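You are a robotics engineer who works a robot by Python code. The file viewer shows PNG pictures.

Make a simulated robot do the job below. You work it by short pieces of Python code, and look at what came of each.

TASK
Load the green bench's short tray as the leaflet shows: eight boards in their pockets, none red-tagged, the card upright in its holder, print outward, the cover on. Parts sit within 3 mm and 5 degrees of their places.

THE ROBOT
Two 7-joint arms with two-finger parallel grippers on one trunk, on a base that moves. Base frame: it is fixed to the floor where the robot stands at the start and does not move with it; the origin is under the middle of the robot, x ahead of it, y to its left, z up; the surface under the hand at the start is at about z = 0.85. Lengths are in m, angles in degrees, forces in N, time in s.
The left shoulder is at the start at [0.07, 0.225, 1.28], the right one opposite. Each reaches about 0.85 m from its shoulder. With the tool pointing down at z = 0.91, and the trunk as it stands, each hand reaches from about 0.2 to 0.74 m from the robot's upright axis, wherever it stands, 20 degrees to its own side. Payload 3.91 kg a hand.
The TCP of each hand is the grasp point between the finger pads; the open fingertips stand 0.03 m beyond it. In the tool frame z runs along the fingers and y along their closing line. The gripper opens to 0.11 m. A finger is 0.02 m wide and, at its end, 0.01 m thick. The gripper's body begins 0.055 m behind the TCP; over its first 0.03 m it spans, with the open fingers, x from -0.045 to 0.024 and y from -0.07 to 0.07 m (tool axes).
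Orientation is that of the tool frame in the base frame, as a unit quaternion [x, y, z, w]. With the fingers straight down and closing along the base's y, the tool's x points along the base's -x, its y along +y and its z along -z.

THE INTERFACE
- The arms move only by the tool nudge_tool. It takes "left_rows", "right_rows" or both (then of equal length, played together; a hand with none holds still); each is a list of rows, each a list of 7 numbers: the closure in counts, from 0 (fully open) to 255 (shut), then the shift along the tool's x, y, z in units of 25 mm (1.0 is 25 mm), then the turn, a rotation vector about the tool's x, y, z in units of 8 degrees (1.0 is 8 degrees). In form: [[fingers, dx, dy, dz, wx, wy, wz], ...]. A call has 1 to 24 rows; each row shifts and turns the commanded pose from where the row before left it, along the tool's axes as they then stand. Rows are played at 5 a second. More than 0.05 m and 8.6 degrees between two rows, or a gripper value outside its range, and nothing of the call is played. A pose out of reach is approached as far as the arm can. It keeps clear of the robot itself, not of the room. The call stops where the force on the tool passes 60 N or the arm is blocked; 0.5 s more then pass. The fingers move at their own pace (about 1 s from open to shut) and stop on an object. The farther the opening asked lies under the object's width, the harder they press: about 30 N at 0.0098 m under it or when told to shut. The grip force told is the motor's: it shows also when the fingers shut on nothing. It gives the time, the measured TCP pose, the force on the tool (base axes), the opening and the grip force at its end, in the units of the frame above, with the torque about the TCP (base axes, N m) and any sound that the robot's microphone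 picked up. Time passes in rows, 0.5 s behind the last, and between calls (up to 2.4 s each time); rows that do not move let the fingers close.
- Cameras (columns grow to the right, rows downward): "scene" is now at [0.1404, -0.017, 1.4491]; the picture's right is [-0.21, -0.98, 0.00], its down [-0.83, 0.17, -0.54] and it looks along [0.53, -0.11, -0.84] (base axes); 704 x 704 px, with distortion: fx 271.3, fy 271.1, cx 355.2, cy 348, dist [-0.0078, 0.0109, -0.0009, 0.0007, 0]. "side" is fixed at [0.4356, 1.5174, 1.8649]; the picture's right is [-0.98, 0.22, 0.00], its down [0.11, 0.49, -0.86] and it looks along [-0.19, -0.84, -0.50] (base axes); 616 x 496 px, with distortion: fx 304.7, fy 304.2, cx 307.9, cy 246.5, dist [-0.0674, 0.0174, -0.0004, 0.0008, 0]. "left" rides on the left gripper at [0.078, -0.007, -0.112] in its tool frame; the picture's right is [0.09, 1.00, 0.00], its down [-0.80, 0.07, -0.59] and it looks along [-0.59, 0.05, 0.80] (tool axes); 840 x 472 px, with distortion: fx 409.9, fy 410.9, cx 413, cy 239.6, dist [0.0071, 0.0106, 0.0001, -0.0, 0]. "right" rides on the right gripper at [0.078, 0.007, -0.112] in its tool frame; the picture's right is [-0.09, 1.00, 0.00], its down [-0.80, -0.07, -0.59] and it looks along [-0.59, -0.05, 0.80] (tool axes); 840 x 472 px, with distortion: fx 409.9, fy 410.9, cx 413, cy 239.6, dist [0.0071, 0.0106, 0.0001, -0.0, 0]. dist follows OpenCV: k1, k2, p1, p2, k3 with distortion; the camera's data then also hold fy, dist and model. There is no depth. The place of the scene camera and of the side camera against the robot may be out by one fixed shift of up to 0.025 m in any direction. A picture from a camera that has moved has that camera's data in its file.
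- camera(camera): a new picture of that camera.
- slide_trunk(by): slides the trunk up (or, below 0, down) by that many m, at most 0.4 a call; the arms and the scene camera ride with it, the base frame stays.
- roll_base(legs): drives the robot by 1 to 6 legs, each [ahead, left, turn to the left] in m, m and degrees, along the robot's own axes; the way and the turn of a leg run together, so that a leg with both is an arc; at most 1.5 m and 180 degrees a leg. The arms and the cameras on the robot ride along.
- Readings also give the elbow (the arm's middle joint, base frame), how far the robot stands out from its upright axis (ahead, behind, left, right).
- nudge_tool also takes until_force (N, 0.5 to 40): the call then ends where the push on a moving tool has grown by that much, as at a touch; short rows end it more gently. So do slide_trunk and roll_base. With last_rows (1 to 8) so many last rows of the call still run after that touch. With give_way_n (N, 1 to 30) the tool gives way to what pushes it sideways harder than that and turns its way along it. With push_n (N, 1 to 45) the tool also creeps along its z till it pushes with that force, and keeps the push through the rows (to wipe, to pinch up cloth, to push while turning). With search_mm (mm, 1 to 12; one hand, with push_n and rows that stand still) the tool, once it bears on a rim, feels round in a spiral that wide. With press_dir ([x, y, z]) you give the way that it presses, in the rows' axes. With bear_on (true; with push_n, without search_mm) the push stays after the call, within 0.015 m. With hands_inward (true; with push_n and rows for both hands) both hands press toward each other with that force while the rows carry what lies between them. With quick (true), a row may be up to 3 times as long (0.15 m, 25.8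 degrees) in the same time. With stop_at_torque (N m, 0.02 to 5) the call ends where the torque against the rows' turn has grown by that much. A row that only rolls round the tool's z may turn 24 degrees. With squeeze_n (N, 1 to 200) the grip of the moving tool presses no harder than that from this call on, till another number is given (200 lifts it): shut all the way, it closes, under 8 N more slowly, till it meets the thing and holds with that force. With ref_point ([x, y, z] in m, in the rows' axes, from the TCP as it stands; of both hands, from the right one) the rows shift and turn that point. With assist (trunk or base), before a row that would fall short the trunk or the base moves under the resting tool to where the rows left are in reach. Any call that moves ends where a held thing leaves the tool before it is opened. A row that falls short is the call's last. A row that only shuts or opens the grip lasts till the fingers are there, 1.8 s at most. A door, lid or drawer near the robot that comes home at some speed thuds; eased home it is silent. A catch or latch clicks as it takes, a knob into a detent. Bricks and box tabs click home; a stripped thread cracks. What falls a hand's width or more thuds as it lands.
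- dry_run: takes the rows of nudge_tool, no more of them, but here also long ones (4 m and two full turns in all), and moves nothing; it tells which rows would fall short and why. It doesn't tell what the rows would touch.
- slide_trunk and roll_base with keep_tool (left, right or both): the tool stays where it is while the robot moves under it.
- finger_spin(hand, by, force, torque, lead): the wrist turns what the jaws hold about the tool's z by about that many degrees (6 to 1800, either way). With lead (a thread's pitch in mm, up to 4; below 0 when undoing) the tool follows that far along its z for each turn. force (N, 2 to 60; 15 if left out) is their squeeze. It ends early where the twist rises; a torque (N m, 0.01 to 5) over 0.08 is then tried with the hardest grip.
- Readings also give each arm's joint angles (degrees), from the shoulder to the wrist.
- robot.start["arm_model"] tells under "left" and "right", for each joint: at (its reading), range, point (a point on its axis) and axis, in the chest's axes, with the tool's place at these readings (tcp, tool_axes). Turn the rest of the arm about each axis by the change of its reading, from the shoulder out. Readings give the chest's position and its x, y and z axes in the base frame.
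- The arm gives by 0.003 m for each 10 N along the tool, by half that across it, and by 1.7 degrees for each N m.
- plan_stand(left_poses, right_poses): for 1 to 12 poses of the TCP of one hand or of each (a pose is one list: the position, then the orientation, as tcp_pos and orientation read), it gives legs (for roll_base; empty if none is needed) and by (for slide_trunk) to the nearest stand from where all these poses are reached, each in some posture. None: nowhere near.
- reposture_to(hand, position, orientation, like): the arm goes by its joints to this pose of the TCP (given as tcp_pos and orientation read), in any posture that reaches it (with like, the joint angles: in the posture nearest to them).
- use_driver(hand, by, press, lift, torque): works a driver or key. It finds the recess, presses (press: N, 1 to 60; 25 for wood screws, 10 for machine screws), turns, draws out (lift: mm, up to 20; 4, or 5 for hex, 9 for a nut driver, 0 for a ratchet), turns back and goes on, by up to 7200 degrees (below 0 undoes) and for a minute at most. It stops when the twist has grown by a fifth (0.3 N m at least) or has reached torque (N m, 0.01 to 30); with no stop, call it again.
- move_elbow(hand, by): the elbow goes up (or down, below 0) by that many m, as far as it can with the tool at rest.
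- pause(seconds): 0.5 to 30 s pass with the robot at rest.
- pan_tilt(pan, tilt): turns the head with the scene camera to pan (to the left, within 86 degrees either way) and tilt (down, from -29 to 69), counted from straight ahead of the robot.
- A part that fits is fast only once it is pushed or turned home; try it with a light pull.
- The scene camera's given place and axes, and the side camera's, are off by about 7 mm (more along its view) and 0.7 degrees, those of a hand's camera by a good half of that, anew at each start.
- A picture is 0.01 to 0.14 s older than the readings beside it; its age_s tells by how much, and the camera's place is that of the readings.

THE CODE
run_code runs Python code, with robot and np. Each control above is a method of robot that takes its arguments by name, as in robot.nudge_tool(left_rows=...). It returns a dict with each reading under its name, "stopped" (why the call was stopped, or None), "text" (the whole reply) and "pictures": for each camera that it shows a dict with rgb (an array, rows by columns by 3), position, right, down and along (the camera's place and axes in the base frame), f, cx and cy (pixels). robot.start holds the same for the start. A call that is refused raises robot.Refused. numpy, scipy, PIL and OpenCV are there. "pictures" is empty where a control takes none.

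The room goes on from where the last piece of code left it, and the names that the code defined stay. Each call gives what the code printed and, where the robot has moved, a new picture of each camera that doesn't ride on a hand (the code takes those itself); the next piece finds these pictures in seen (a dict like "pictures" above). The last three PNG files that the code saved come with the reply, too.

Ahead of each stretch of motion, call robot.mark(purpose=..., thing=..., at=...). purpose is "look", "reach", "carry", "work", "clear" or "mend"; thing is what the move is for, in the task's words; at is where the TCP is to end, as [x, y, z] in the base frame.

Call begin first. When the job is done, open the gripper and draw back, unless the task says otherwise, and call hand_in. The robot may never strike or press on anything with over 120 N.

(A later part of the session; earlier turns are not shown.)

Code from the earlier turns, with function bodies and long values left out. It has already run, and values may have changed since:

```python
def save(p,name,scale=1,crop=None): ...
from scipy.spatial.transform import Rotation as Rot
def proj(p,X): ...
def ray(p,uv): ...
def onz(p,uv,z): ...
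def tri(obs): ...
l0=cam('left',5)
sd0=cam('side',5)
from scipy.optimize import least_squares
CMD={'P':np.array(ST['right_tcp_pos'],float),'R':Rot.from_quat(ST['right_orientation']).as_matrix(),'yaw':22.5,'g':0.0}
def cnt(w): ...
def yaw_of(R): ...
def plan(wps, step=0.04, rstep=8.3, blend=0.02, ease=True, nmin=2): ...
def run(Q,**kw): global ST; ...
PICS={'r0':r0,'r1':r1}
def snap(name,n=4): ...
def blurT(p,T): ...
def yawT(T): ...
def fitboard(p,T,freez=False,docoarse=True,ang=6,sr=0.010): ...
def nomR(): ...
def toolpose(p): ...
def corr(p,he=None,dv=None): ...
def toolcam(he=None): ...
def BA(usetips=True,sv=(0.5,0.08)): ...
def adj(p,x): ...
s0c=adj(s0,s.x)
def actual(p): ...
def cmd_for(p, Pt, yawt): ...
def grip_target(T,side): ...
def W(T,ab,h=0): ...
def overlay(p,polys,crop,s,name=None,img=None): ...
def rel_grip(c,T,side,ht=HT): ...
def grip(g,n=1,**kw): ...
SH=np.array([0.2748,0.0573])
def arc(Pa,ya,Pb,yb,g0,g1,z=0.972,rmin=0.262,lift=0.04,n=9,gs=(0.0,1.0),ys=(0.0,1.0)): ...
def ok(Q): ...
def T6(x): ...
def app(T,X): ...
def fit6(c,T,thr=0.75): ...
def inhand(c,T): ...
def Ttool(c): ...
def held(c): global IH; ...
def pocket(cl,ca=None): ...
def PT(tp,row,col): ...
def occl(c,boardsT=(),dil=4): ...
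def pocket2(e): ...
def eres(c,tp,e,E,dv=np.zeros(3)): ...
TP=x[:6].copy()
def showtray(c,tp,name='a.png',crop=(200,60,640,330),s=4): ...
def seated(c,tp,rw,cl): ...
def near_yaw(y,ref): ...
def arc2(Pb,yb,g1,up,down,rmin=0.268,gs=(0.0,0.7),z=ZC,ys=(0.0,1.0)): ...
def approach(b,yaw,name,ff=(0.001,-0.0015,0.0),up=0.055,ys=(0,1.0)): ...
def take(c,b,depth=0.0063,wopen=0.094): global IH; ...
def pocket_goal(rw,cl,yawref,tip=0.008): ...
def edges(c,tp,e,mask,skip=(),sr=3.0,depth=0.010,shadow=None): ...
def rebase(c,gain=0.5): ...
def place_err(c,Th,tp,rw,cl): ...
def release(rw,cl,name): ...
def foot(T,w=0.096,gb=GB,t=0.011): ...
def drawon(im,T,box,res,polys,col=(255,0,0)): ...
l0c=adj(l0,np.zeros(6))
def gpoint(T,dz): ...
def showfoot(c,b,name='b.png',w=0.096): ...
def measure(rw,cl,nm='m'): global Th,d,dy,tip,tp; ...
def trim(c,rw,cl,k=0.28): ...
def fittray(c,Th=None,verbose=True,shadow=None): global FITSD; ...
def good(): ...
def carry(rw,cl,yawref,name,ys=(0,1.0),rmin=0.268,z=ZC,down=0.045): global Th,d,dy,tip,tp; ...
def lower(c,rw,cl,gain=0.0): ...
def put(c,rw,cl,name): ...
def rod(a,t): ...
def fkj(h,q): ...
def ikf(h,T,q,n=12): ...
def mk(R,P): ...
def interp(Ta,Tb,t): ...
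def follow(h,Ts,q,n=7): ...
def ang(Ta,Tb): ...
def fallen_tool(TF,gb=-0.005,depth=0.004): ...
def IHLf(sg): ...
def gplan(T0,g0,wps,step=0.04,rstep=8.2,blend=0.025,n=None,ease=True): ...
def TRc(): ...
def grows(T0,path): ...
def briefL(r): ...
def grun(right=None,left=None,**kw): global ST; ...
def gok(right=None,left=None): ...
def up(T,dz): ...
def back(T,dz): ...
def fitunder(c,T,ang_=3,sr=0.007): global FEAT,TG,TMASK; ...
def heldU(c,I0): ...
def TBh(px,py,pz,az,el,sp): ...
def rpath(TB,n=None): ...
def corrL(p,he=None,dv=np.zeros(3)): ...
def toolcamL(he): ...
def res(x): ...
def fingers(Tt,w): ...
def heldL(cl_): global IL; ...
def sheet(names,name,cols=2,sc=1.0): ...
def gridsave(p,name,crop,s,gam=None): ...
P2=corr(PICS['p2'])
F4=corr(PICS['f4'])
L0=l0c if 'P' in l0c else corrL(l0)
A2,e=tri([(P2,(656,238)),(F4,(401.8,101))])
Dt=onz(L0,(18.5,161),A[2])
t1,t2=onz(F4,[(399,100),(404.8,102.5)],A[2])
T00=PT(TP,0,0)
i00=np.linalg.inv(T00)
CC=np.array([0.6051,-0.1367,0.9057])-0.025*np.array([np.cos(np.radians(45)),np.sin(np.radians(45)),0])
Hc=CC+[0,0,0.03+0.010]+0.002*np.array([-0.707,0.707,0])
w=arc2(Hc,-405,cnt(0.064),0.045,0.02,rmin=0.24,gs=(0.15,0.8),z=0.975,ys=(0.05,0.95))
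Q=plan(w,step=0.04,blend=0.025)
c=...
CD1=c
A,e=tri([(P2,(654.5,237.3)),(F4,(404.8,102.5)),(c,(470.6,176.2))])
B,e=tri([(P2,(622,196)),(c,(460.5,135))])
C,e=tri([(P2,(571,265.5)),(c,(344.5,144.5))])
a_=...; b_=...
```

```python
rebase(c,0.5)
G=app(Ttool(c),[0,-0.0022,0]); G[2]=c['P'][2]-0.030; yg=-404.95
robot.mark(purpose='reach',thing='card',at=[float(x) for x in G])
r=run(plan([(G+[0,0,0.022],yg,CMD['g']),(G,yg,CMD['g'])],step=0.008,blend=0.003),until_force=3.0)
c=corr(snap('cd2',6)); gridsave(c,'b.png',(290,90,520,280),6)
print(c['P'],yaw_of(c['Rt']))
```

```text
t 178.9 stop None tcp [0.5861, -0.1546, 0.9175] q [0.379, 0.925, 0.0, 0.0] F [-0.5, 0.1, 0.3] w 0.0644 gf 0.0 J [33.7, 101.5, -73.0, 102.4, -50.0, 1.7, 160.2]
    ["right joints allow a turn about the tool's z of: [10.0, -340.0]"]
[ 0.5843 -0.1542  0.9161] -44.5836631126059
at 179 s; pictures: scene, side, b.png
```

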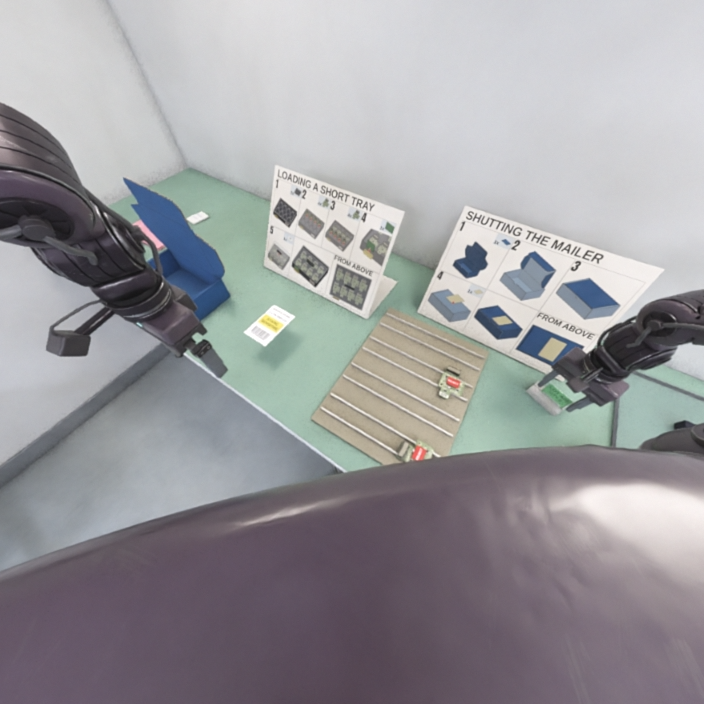

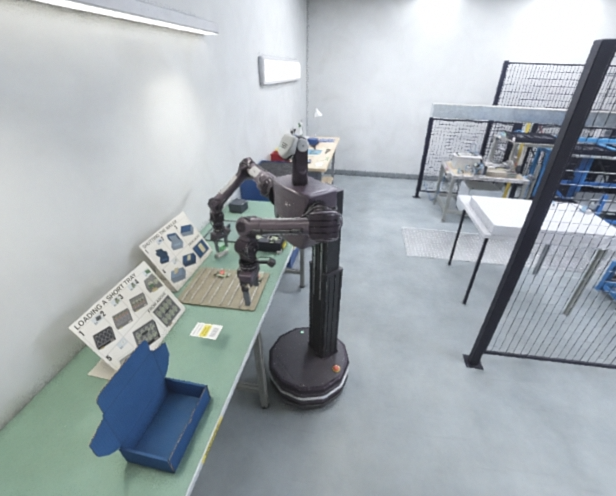

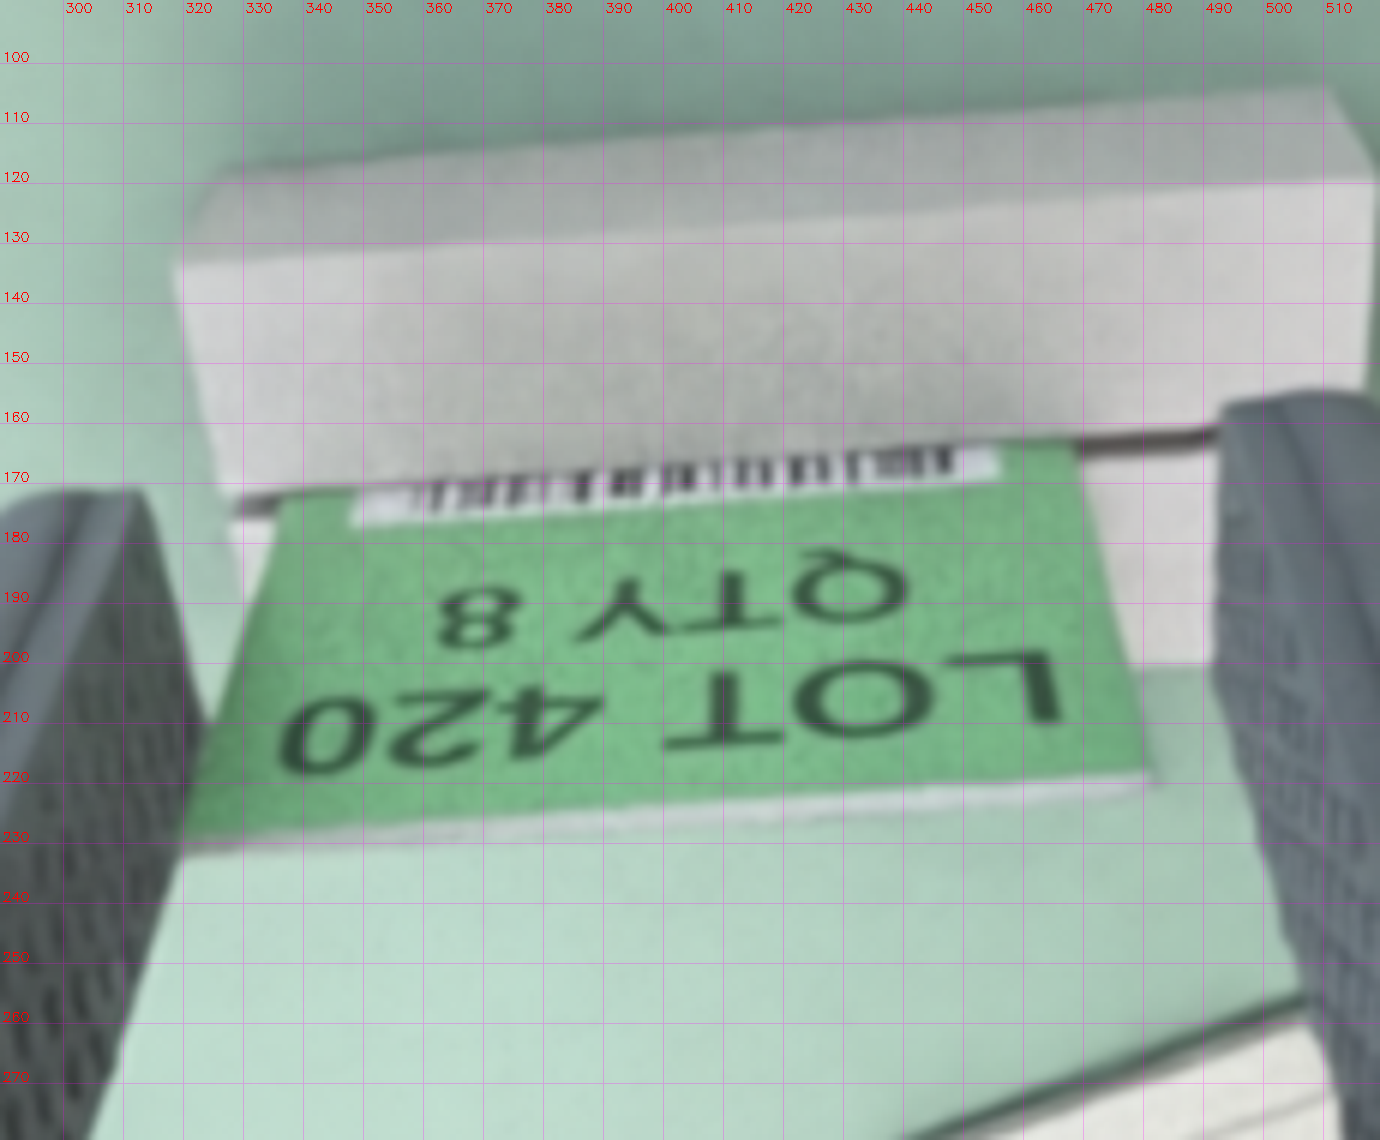

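```python
CD2=c; iT=np.linalg.inv(Ttool(c))
for z in (0.9045,0.9057,0.907):
    a_,b_=onz(c,[(481.3,218.0),(318.3,229.5)],z); print(z,np.linalg.norm(a_-b_).round(4),'in tool',(app(iT,[a_,b_])*1e3).round(2).tolist())
for z in (0.862,0.864,0.866):
    a_,b_=onz(c,[(468,162.5),(336.8,171.3)],z); print(z,np.linalg.norm(a_-b_).round(4),'in tool',(app(iT,[a_,b_])*1e3).round(2).tolist())
# finger tip corners
for uv in [(313,171),(324,213),(493,157),(491.5,203)]:
    v=c['Rt'].T@ray(c,uv); o=app(iT,c['position']); t=(0.0312-o[2])/v[2]; print(uv,((o+t*v)*1e3).round(1))
print(tri([(CD1,(470.6,176.2)),(c,(481.3,218.0))]),tri([(CD1,(460.5,135)),(c,(468,162.5))]))
```

```text
0.9045 0.0569 in tool [[-3.95, 26.24, 11.61], [-3.79, -30.65, 11.61]]
0.9057 0.0563 in tool [[-3.13, 26.07, 10.41], [-2.98, -30.24, 10.41]]
0.907 0.0557 in tool [[-2.25, 25.89, 9.11], [-2.1, -29.79, 9.11]]
0.862 0.0566 in tool [[-3.84, 26.2, 54.11], [-3.03, -30.39, 54.11]]
0.864 0.0559 in tool [[-2.84, 26.0, 52.11], [-2.04, -29.88, 52.11]]
0.866 0.0552 in tool [[-1.85, 25.79, 50.11], [-1.06, -29.38, 50.11]]
(313, 171) [  9.1 -33.4  31.2]
(324, 213) [ -9.4 -33.3  31.2]
(493, 157) [ 8.9 32.9 31.2]
(491.5, 203) [-10.5  32.9  31.2]
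(array([ 0.6104, -0.1411,  0.8963]), [array([-0.9,  0.3]), array([ 1. , -0.3])]) (array([ 0.612 , -0.1422,  0.8469]), [array([-0.7,  0.2]), array([ 0.7, -0.2])])
at 179 s; pictures: none, as the robot has not moved
```

```python
r=grip(255,squeeze_n=12)
c=corr(snap('cd3',6)); CD3=c; gridsave(c,'b.png',(290,90,520,280),6)
```

```text
t 179.8 stop None tcp [0.5864, -0.1548, 0.9174] q [0.38, 0.925, 0.001, -0.002] F [-0.5, 0.2, -1.1] w 0.0554 gf 9.9 J [33.7, 101.3, -72.9, 102.0, -50.4, 1.9, 160.1]
    ["right joints allow a turn about the tool's z of: [10.0, -340.0]"]
at 180 s; pictures: scene, side, b.png
```

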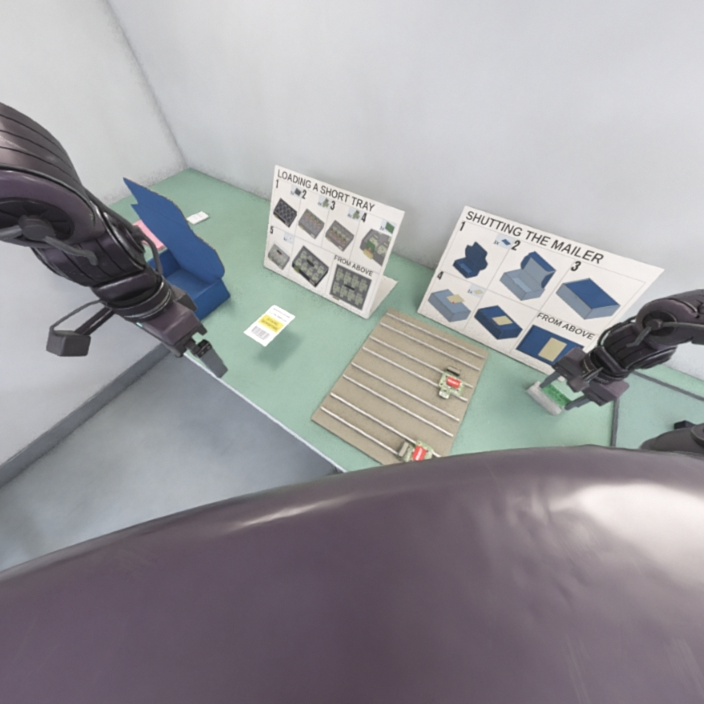

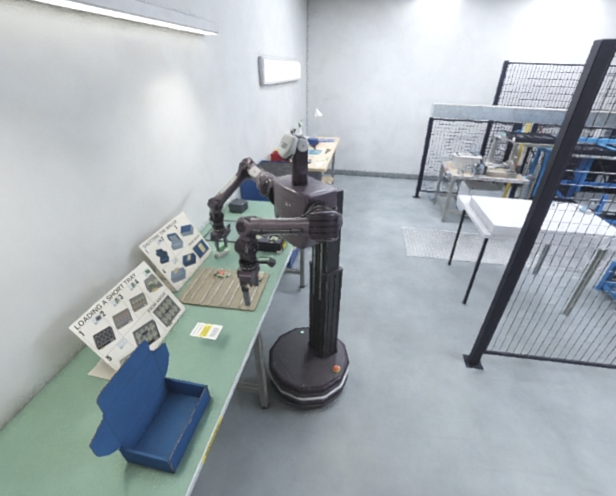

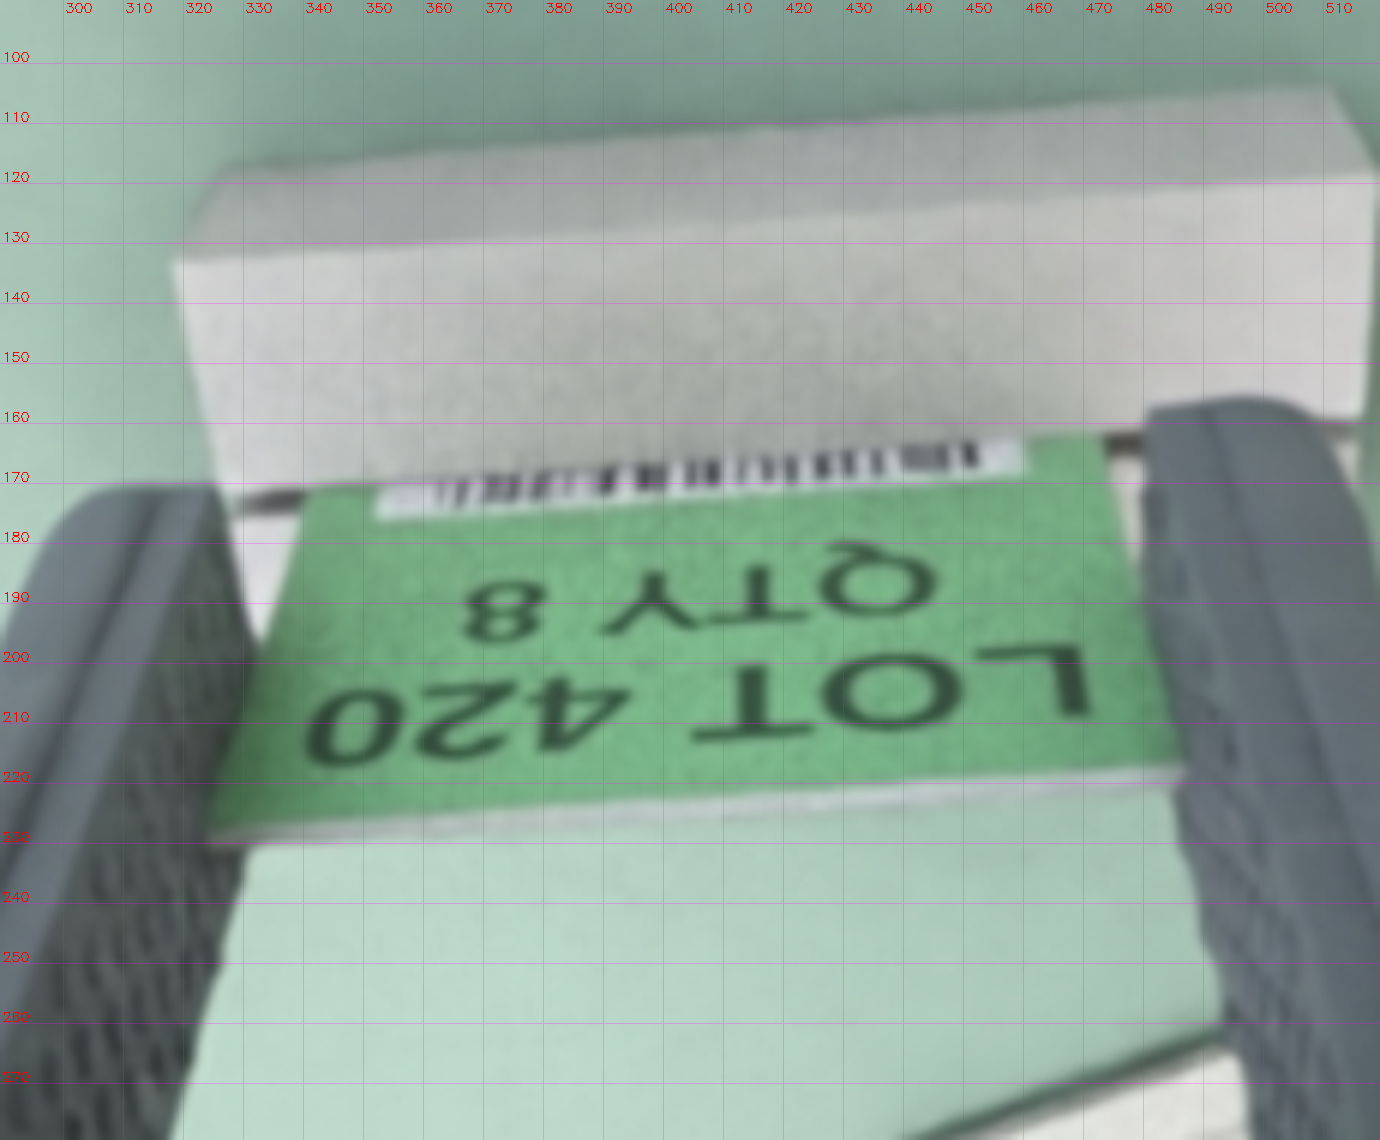

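```python
rebase(c,0.3)
PH=app(T00,[-0.235-0.0035,-0.026,0]); print(PH)
robot.mark(purpose='carry',thing='card',at=[float(PH[0]),float(PH[1]),0.92])
P0=CMD['P'].copy()
Q=np.array([np.r_[P0+[0,0,z],CMD['yaw'],255] for z in (0.004,0.011,0.02,0.032,0.042)])
r=run(Q); c=corr(snap('cd4',6)); CD4=c; gridsave(c,'b.png',(290,60,520,260),6)
```

```text
[ 0.1924 -0.1467  0.8866]
t 181.2 stop None tcp [0.5857, -0.1537, 0.9611] q [0.38, 0.925, 0.001, -0.001] F [0.9, -0.2, 0.0] w 0.0554 gf 10.1 J [35.8, 106.3, -69.2, 106.2, -55.7, 4.4, 161.0]
    ["right joints allow a turn about the tool's z of: [10.0, -360.0]"]
at 181 s; pictures: scene, side, b.png
```

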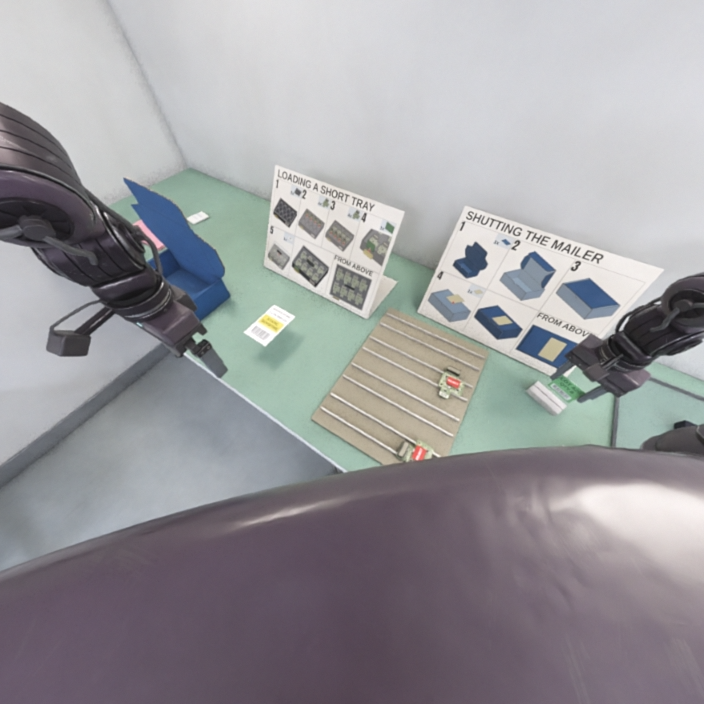

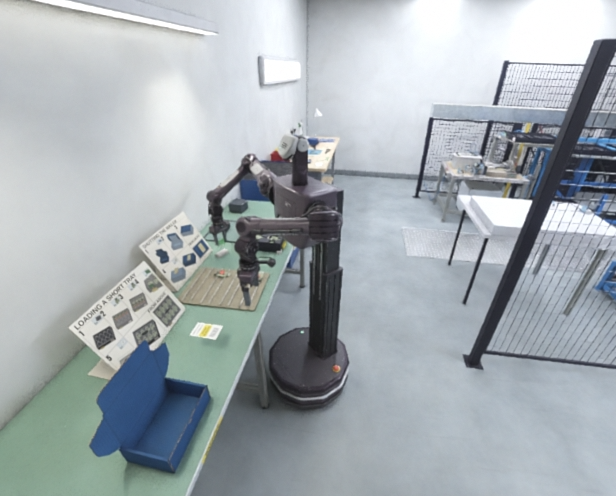

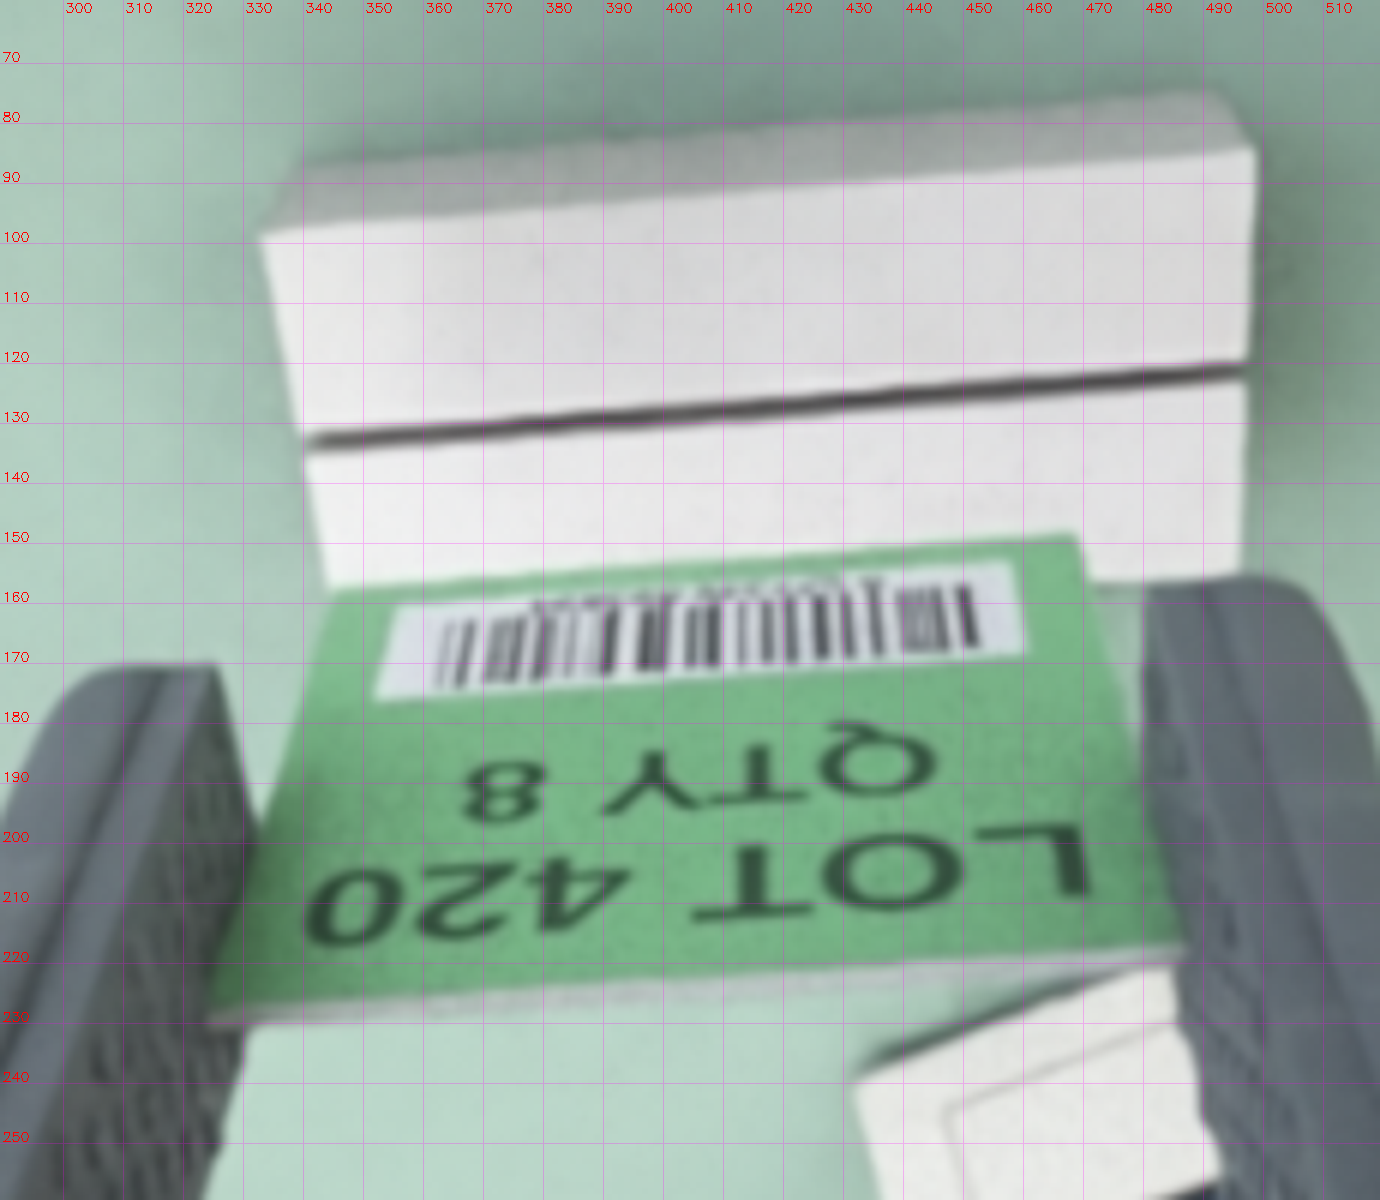

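```python
def cardpts(x,w=0.0561):  # printed face in tool frame: bottom -y, bottom +y, top -y, top +y
    R=Rot.from_rotvec(np.radians(x[3:6])).as_matrix(); h=x[6]/1e3
    return np.array([[0,-w/2,h],[0,w/2,h],[0,-w/2,0],[0,w/2,0]])@R.T+x[:3]/1e3
uvc=np.array([(344.3,157.8),(468.8,148.4),(323.5,228.0),(486.8,216.7)])
s=least_squares(lambda x:np.r_[(proj(c,app(Ttool(c),cardpts(x)))-uvc).ravel(),x[4]*0.3],[-3,0,10,0,0,0,59]); XC=s.x; print(XC.round(2),s.fun.round(2)); CP=cardpts(XC); print((CP*1e3).round(2))
zb=CP[:2,2].mean()
yh=-360+TP[3]
Hh=app(T00,[-0.235-0.0035-0.003,-0.026,0]); Hh[2]=0.902+zb
w=arc2(Hh,yh,255,0.025,0.035,rmin=0.245,z=0.938+zb,ys=(0.0,0.8))
Q=plan(w,step=0.032,blend=0.018); Q=np.r_[Q[:-1],[(Q[-2]*0.35+Q[-1]*0.65)],Q[-1:]]
print(np.c_[Q[:,:4],np.linalg.norm(Q[:,:2]-SH,axis=1),app(i00,Q[:,:3])[:,:2],Q[:,2]-zb].round(3)); ok(Q)
```

```text
[-2.48 -0.14 10.17  0.19  0.27  0.43 54.81] [ 0.02  0.06 -0.03 -0.05 -0.01 -0.05  0.02  0.04  0.08]
[[ -2.01 -28.38  64.89]
 [ -2.43  27.72  65.08]
 [ -2.27 -28.19  10.08]
 [ -2.69  27.91  10.27]]
[[   0.586   -0.155    0.977 -404.523    0.376    0.127    0.119    0.912]
 [   0.563   -0.154    0.995 -402.982    0.358    0.106    0.111    0.93 ]
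 [   0.534   -0.154    1.003 -401.001    0.334    0.079    0.1      0.938]
 [   0.504   -0.153    1.003 -398.93     0.311    0.051    0.089    0.938]
 [   0.474   -0.152    1.003 -396.855    0.289    0.023    0.078    0.938]
 [   0.444   -0.153    1.003 -394.728    0.269   -0.004    0.066    0.938]
 [   0.414   -0.156    1.003 -392.504    0.255   -0.031    0.051    0.938]
 [   0.385   -0.164    1.003 -390.28     0.247   -0.054    0.032    0.938]
 [   0.356   -0.174    1.003 -388.199    0.245   -0.077    0.013    0.938]
 [   0.327   -0.181    1.003 -386.298    0.244   -0.101   -0.006    0.938]
 [   0.297   -0.186    1.003 -384.487    0.244   -0.127   -0.021    0.938]
 [   0.267   -0.187    1.003 -382.969    0.244   -0.154   -0.034    0.938]
 [   0.237   -0.184    1.003 -382.789    0.244   -0.183   -0.043    0.938]
 [   0.211   -0.17     1.003 -382.789    0.236   -0.212   -0.04     0.938]
 [   0.192   -0.148    0.998 -382.789    0.221   -0.239   -0.027    0.933]
 [   0.19    -0.146    0.978 -382.789    0.22    -0.241   -0.026    0.913]
 [   0.19    -0.146    0.971 -382.789    0.22    -0.241   -0.026    0.906]
 [   0.19    -0.146    0.967 -382.789    0.22    -0.242   -0.026    0.902]]
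18 rows: every row is in reach
at 181 s; pictures: scene, side
```

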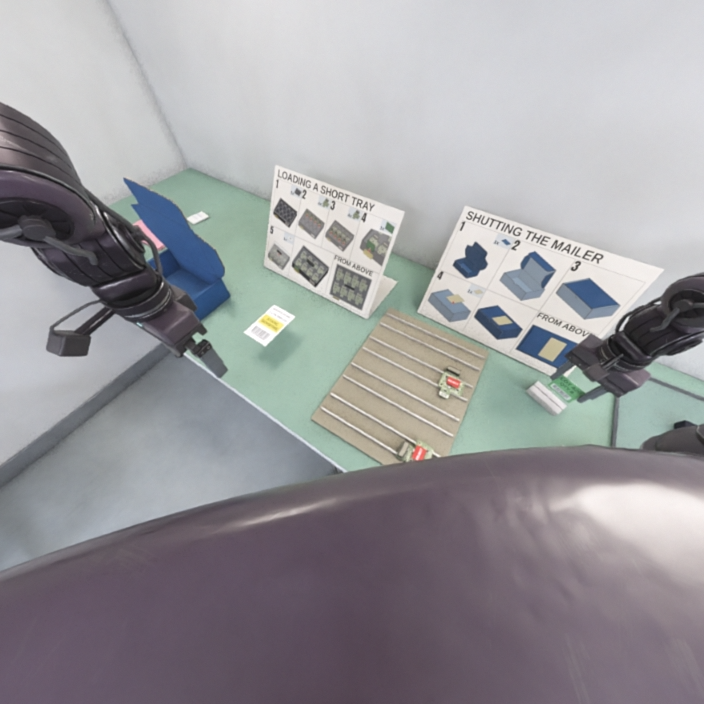

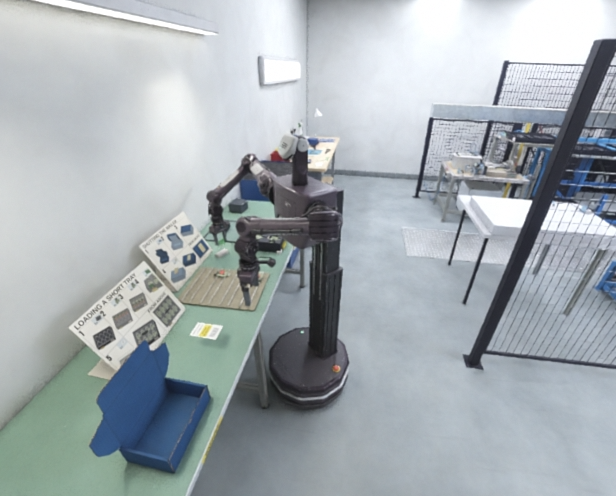

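```python
r=run(Q); c=corr(snap('cd5',8)); CD5=c; save(c,'a.png',1.8); gridsave(c,'b.png',(290,50,520,250),6)
print(c['P'],app(i00,c['P']),yaw_of(c['Rt']))
```

```text
t 185.1 stop None tcp [0.1883, -0.1452, 0.9676] q [0.2, 0.98, -0.001, 0.0] F [-0.1, 0.5, -0.9] w 0.0554 gf 9.2 J [1.8, 116.6, -137.3, 137.2, 40.2, -9.1, 102.8]
    ["right joints allow a turn about the tool's z of: [70.0, -280.0]"]
[ 0.1892 -0.1447  0.9663] [-0.2422 -0.0255  0.0797] -23.26145908206603
at 185 s; pictures: scene, side, a.png, b.png
```

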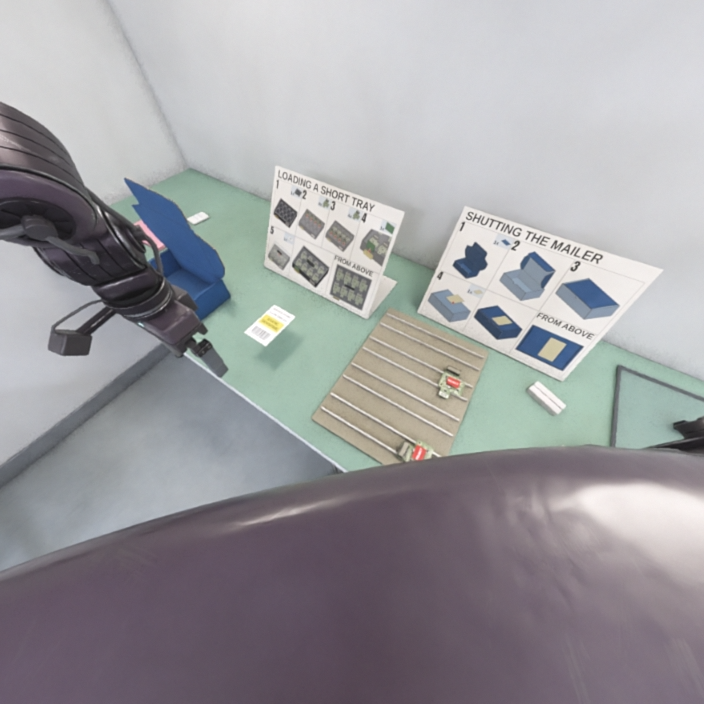

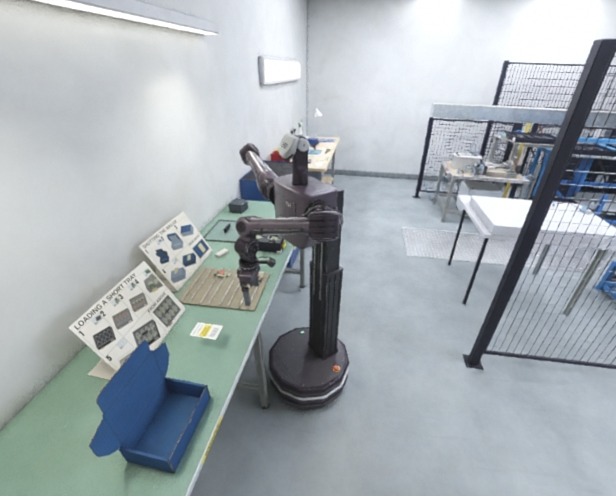

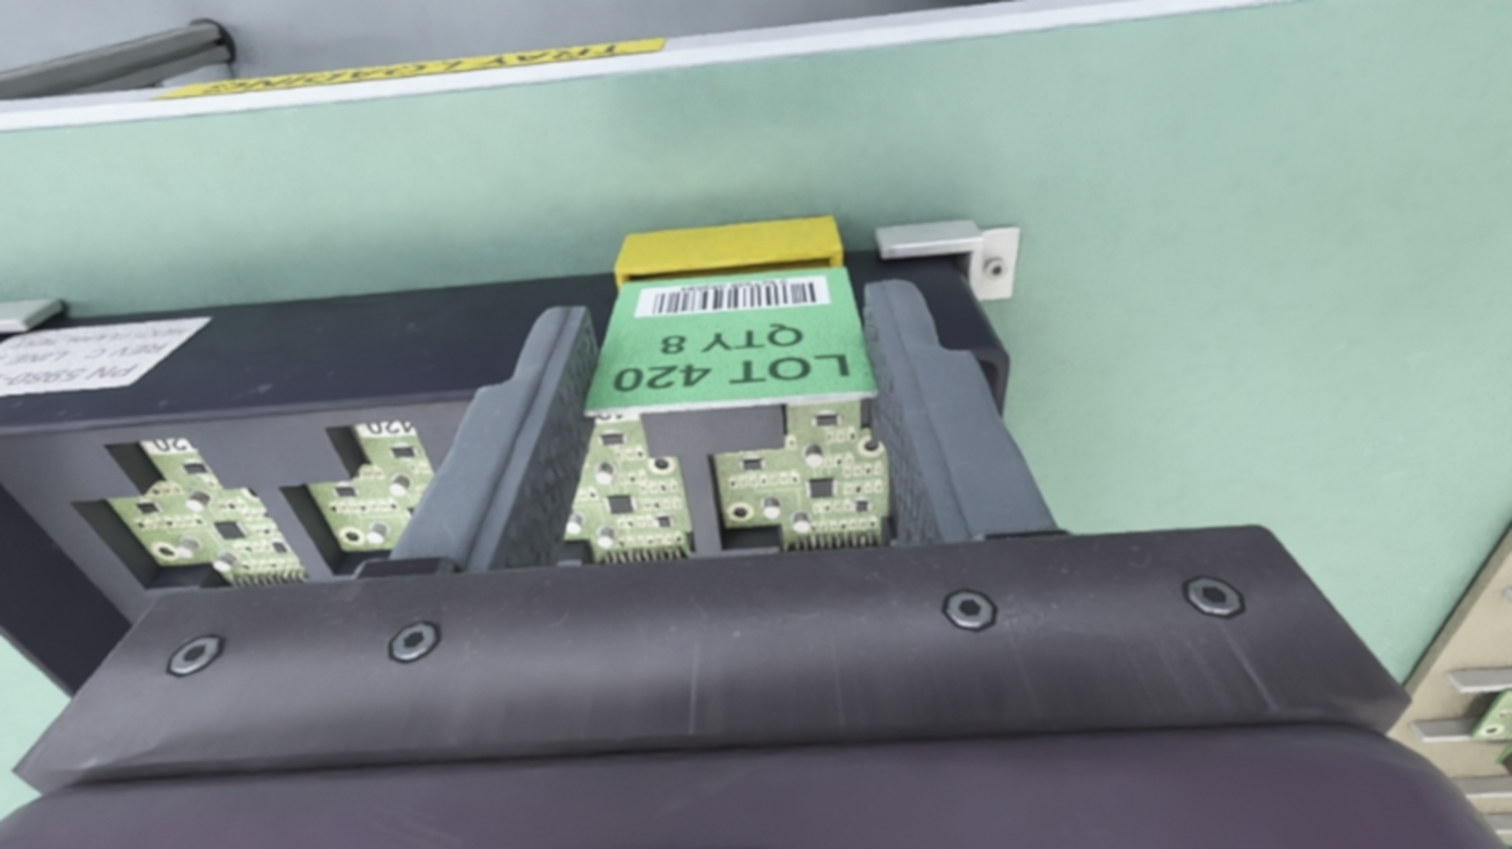

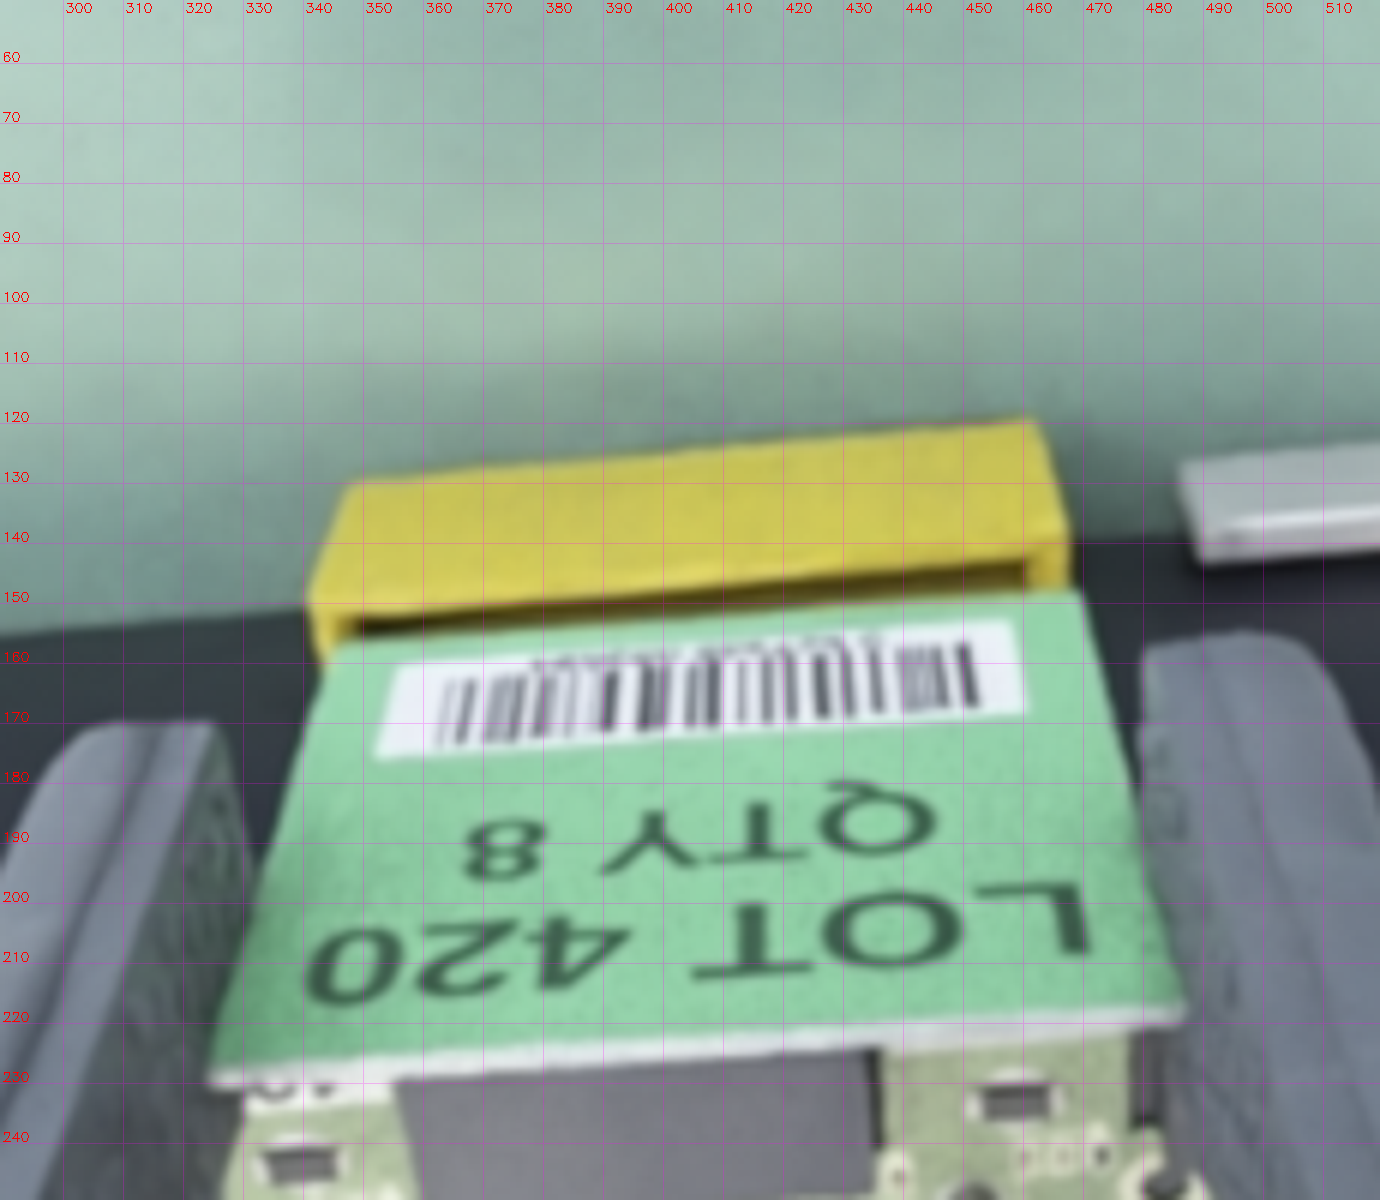

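```python
gridsave(c,'a.png',(335,120,385,170),20); gridsave(c,'b.png',(430,112,480,162),20)
iT=np.linalg.inv(Ttool(c))
for z in (0.846,0.85,0.854,0.858):
    X=onz(c,[(347.5,129.8),(461.5,119.2)],z); print('bottom',z,(app(i00,X)[:,:2]*1e3).round(1).tolist(),np.linalg.norm(X[0]-X[1]).round(4))
for z in (0.868,0.872,0.876,0.88,0.884):
    X=onz(c,[(340.5,150),(468,138)],z); Y=onz(c,[(346.5,153),(460.3,142.3),(460.8,146.3)],z)
    print('top',z,(app(i00,X)[:,:2]*1e3).round(1).tolist(),np.linalg.norm(X[0]-X[1]).round(4),'slot',(app(i00,Y)[:,:2]*1e3).round(1).tolist(),np.linalg.norm(Y[0]-Y[1]).round(4))
print('wall foot',(app(i00,onz(c,[(290,155.5),(338,151),(470,140),(486,139)],0.846))*1e3).round(1).tolist())
print('card',(app(i00@Ttool(c),CP)*1e3).round(1).tolist())
tp=fittray(c)
```

```text
bottom 0.846 [[-232.2, -61.6], [-232.3, 3.6]] 0.0652
bottom 0.85 [[-233.8, -60.8], [-233.8, 3.3]] 0.0641
bottom 0.854 [[-235.3, -60.0], [-235.3, 3.0]] 0.0629
bottom 0.858 [[-236.8, -59.1], [-236.8, 2.6]] 0.0618
top 0.868 [[-229.9, -62.9], [-230.2, 5.0]] 0.0679 slot [[-227.9, -60.1], [-228.2, 0.9], [-225.9, 1.1]] 0.0609
top 0.872 [[-231.6, -62.0], [-231.9, 4.6]] 0.0666 slot [[-229.7, -59.2], [-230.0, 0.6], [-227.7, 0.8]] 0.0598
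top 0.876 [[-233.3, -61.0], [-233.6, 4.2]] 0.0652 slot [[-231.4, -58.3], [-231.7, 0.3], [-229.5, 0.5]] 0.0586
top 0.88 [[-235.1, -60.1], [-235.4, 3.8]] 0.0639 slot [[-233.2, -57.4], [-233.5, -0.0], [-231.3, 0.2]] 0.0574
top 0.884 [[-236.8, -59.1], [-237.1, 3.4]] 0.0626 slot [[-234.9, -56.5], [-235.2, -0.3], [-233.1, -0.1]] 0.0562
wall foot [[-219.8, -98.8, -40.6], [-219.9, -69.7, -40.6], [-219.4, 8.2, -40.6], [-219.2, 17.5, -40.6]]
card [[-240.4, -54.0, 14.9], [-239.5, 2.0, 14.6], [-240.1, -53.7, 69.8], [-239.3, 2.4, 69.4]]
tray [ 421.85 -216.34  885.91  -22.73] n 56 rms px 0.12 sd [3.77 1.64 0.21 0.13]
at 185 s; pictures: a.png, b.png
```

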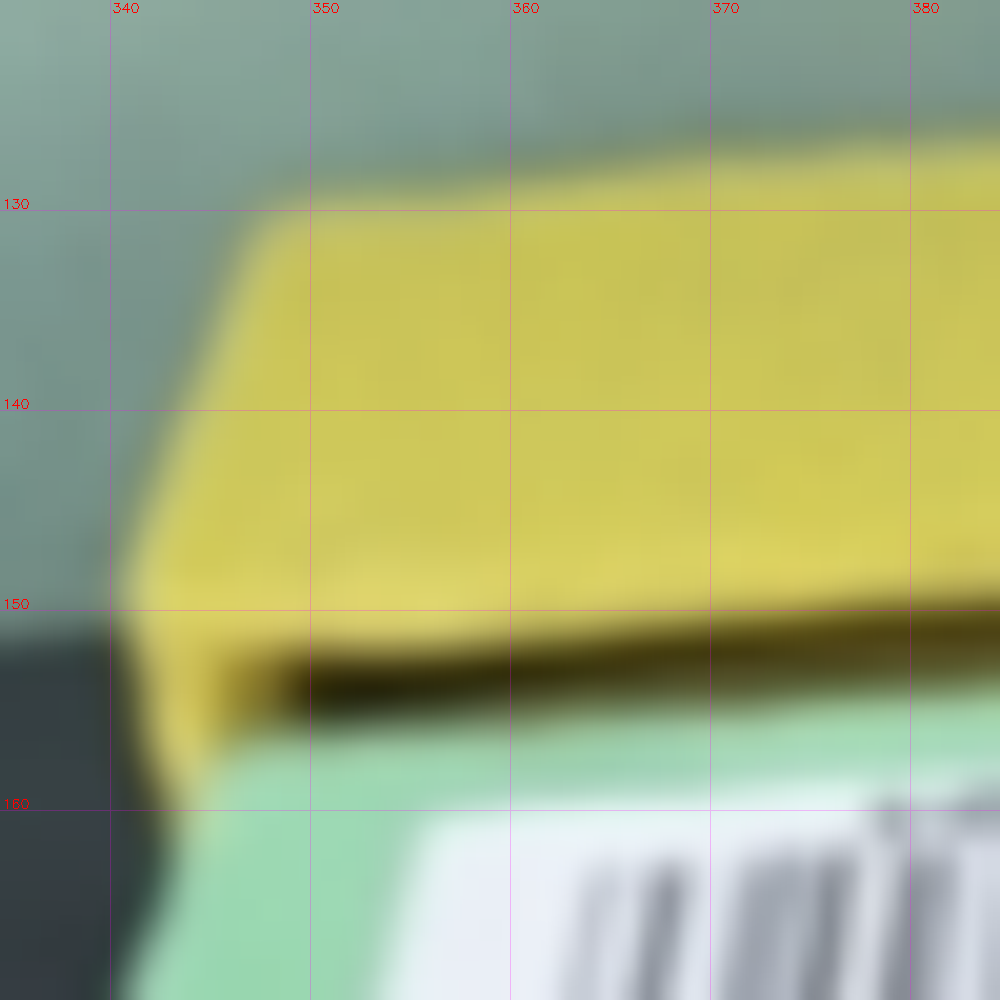

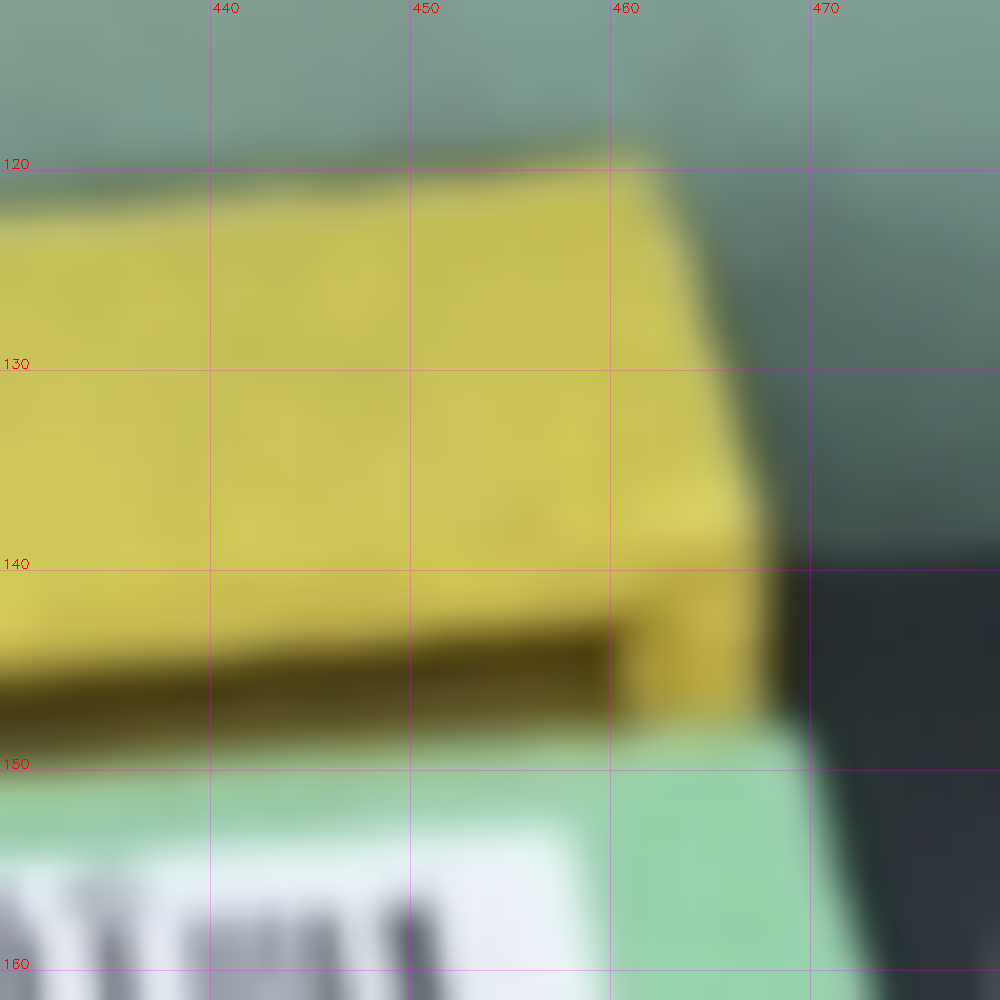

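```python
from scipy.ndimage import map_coordinates, gaussian_filter1d
def edgepts(p,A,B,ch,sign,hw=2.5,n=30,sm=0.5):
    img=p['rgb'].astype(float)@np.array(ch,float); A=np.array(A,float); B=np.array(B,float); t=(B-A)/np.linalg.norm(B-A); nn=np.array([-t[1],t[0]])
    s=np.arange(-hw-2,hw+2.001,0.1); out=[]
    for f in np.linspace(0,1,n):
        P=A+(B-A)*f; pr=np.mean([map_coordinates(img,[(P[1]+t[1]*k+nn[1]*s),(P[0]+t[0]*k+nn[0]*s)],order=3,mode='nearest') for k in (-1,0,1)],0)
        g=sign*gaussian_filter1d(pr,sm*10,order=1); g[np.abs(s)>hw]=-1e9; out.append(P+nn*s[np.argmax(g)])
    return np.array(out)
def linefit(X,i=0,j=1):
    k=np.polyfit(X[:,j],X[:,i],1); r=X[:,i]-np.polyval(k,X[:,j]); m=np.abs(r)<=max(2*np.std(r),1e-9); k=np.polyfit(X[m,j],X[m,i],1); return k,np.std(r[m])
def rep(name,uv,z,p):
    X=app(i00,onz(p,uv,z))*1e3; k,s=linefit(X); print(name,'a at b=-29:',np.polyval(k,-29).round(2),'angle',np.degrees(-np.arctan(k[0])).round(2),'sd',s.round(2)); return k
e1=edgepts(c,(352,152.3),(456,143),(1,1,0),-1); e2=edgepts(c,(350,156.3),(464,148.3),(0,1,1),1); e3=edgepts(c,(352,129.3),(456,119.7),(1,1,-2),1)
e4=edgepts(c,(130,172),(330,151.5),(1,1,1),-1,hw=4)
zc=app(Ttool(c),CP[:2].mean(0))[2]
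rep('slot front',e1,0.878,c); rep('card bottom',e2,zc,c); rep('holder foot',e3,0.85,c); rep('wall foot',e4,0.846,c); print(zc)
print(e2[[0,-1]])
# side view estimate of the holder
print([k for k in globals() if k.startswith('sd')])
sdd=PICS['side_a']
hb=np.array([[-0.234,0.004],[-0.234,-0.061],[-0.2195,-0.061],[-0.2195,0.004]]); tr=np.array([[0.0355,0.0415],[0.0355,-0.2745],[-0.2195,-0.2745],[-0.2195,0.0415]])
overlay(sd0,[(W(T00,hb,0.878-0.8866),(255,0,0)),(W(T00,hb,0.85-0.8866),(255,0,0)),(W(T00,tr,0.92-0.8866),(0,0,255)),(W(T00,tr,0.846-0.8866),(0,0,255))],(235,205,305,260),14,'a.png')
```

```text
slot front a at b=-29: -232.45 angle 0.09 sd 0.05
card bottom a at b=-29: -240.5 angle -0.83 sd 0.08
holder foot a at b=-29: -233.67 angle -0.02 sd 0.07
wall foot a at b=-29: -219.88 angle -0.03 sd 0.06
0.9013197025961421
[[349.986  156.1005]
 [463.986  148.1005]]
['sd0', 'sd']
at 185 s; pictures: a.png
```

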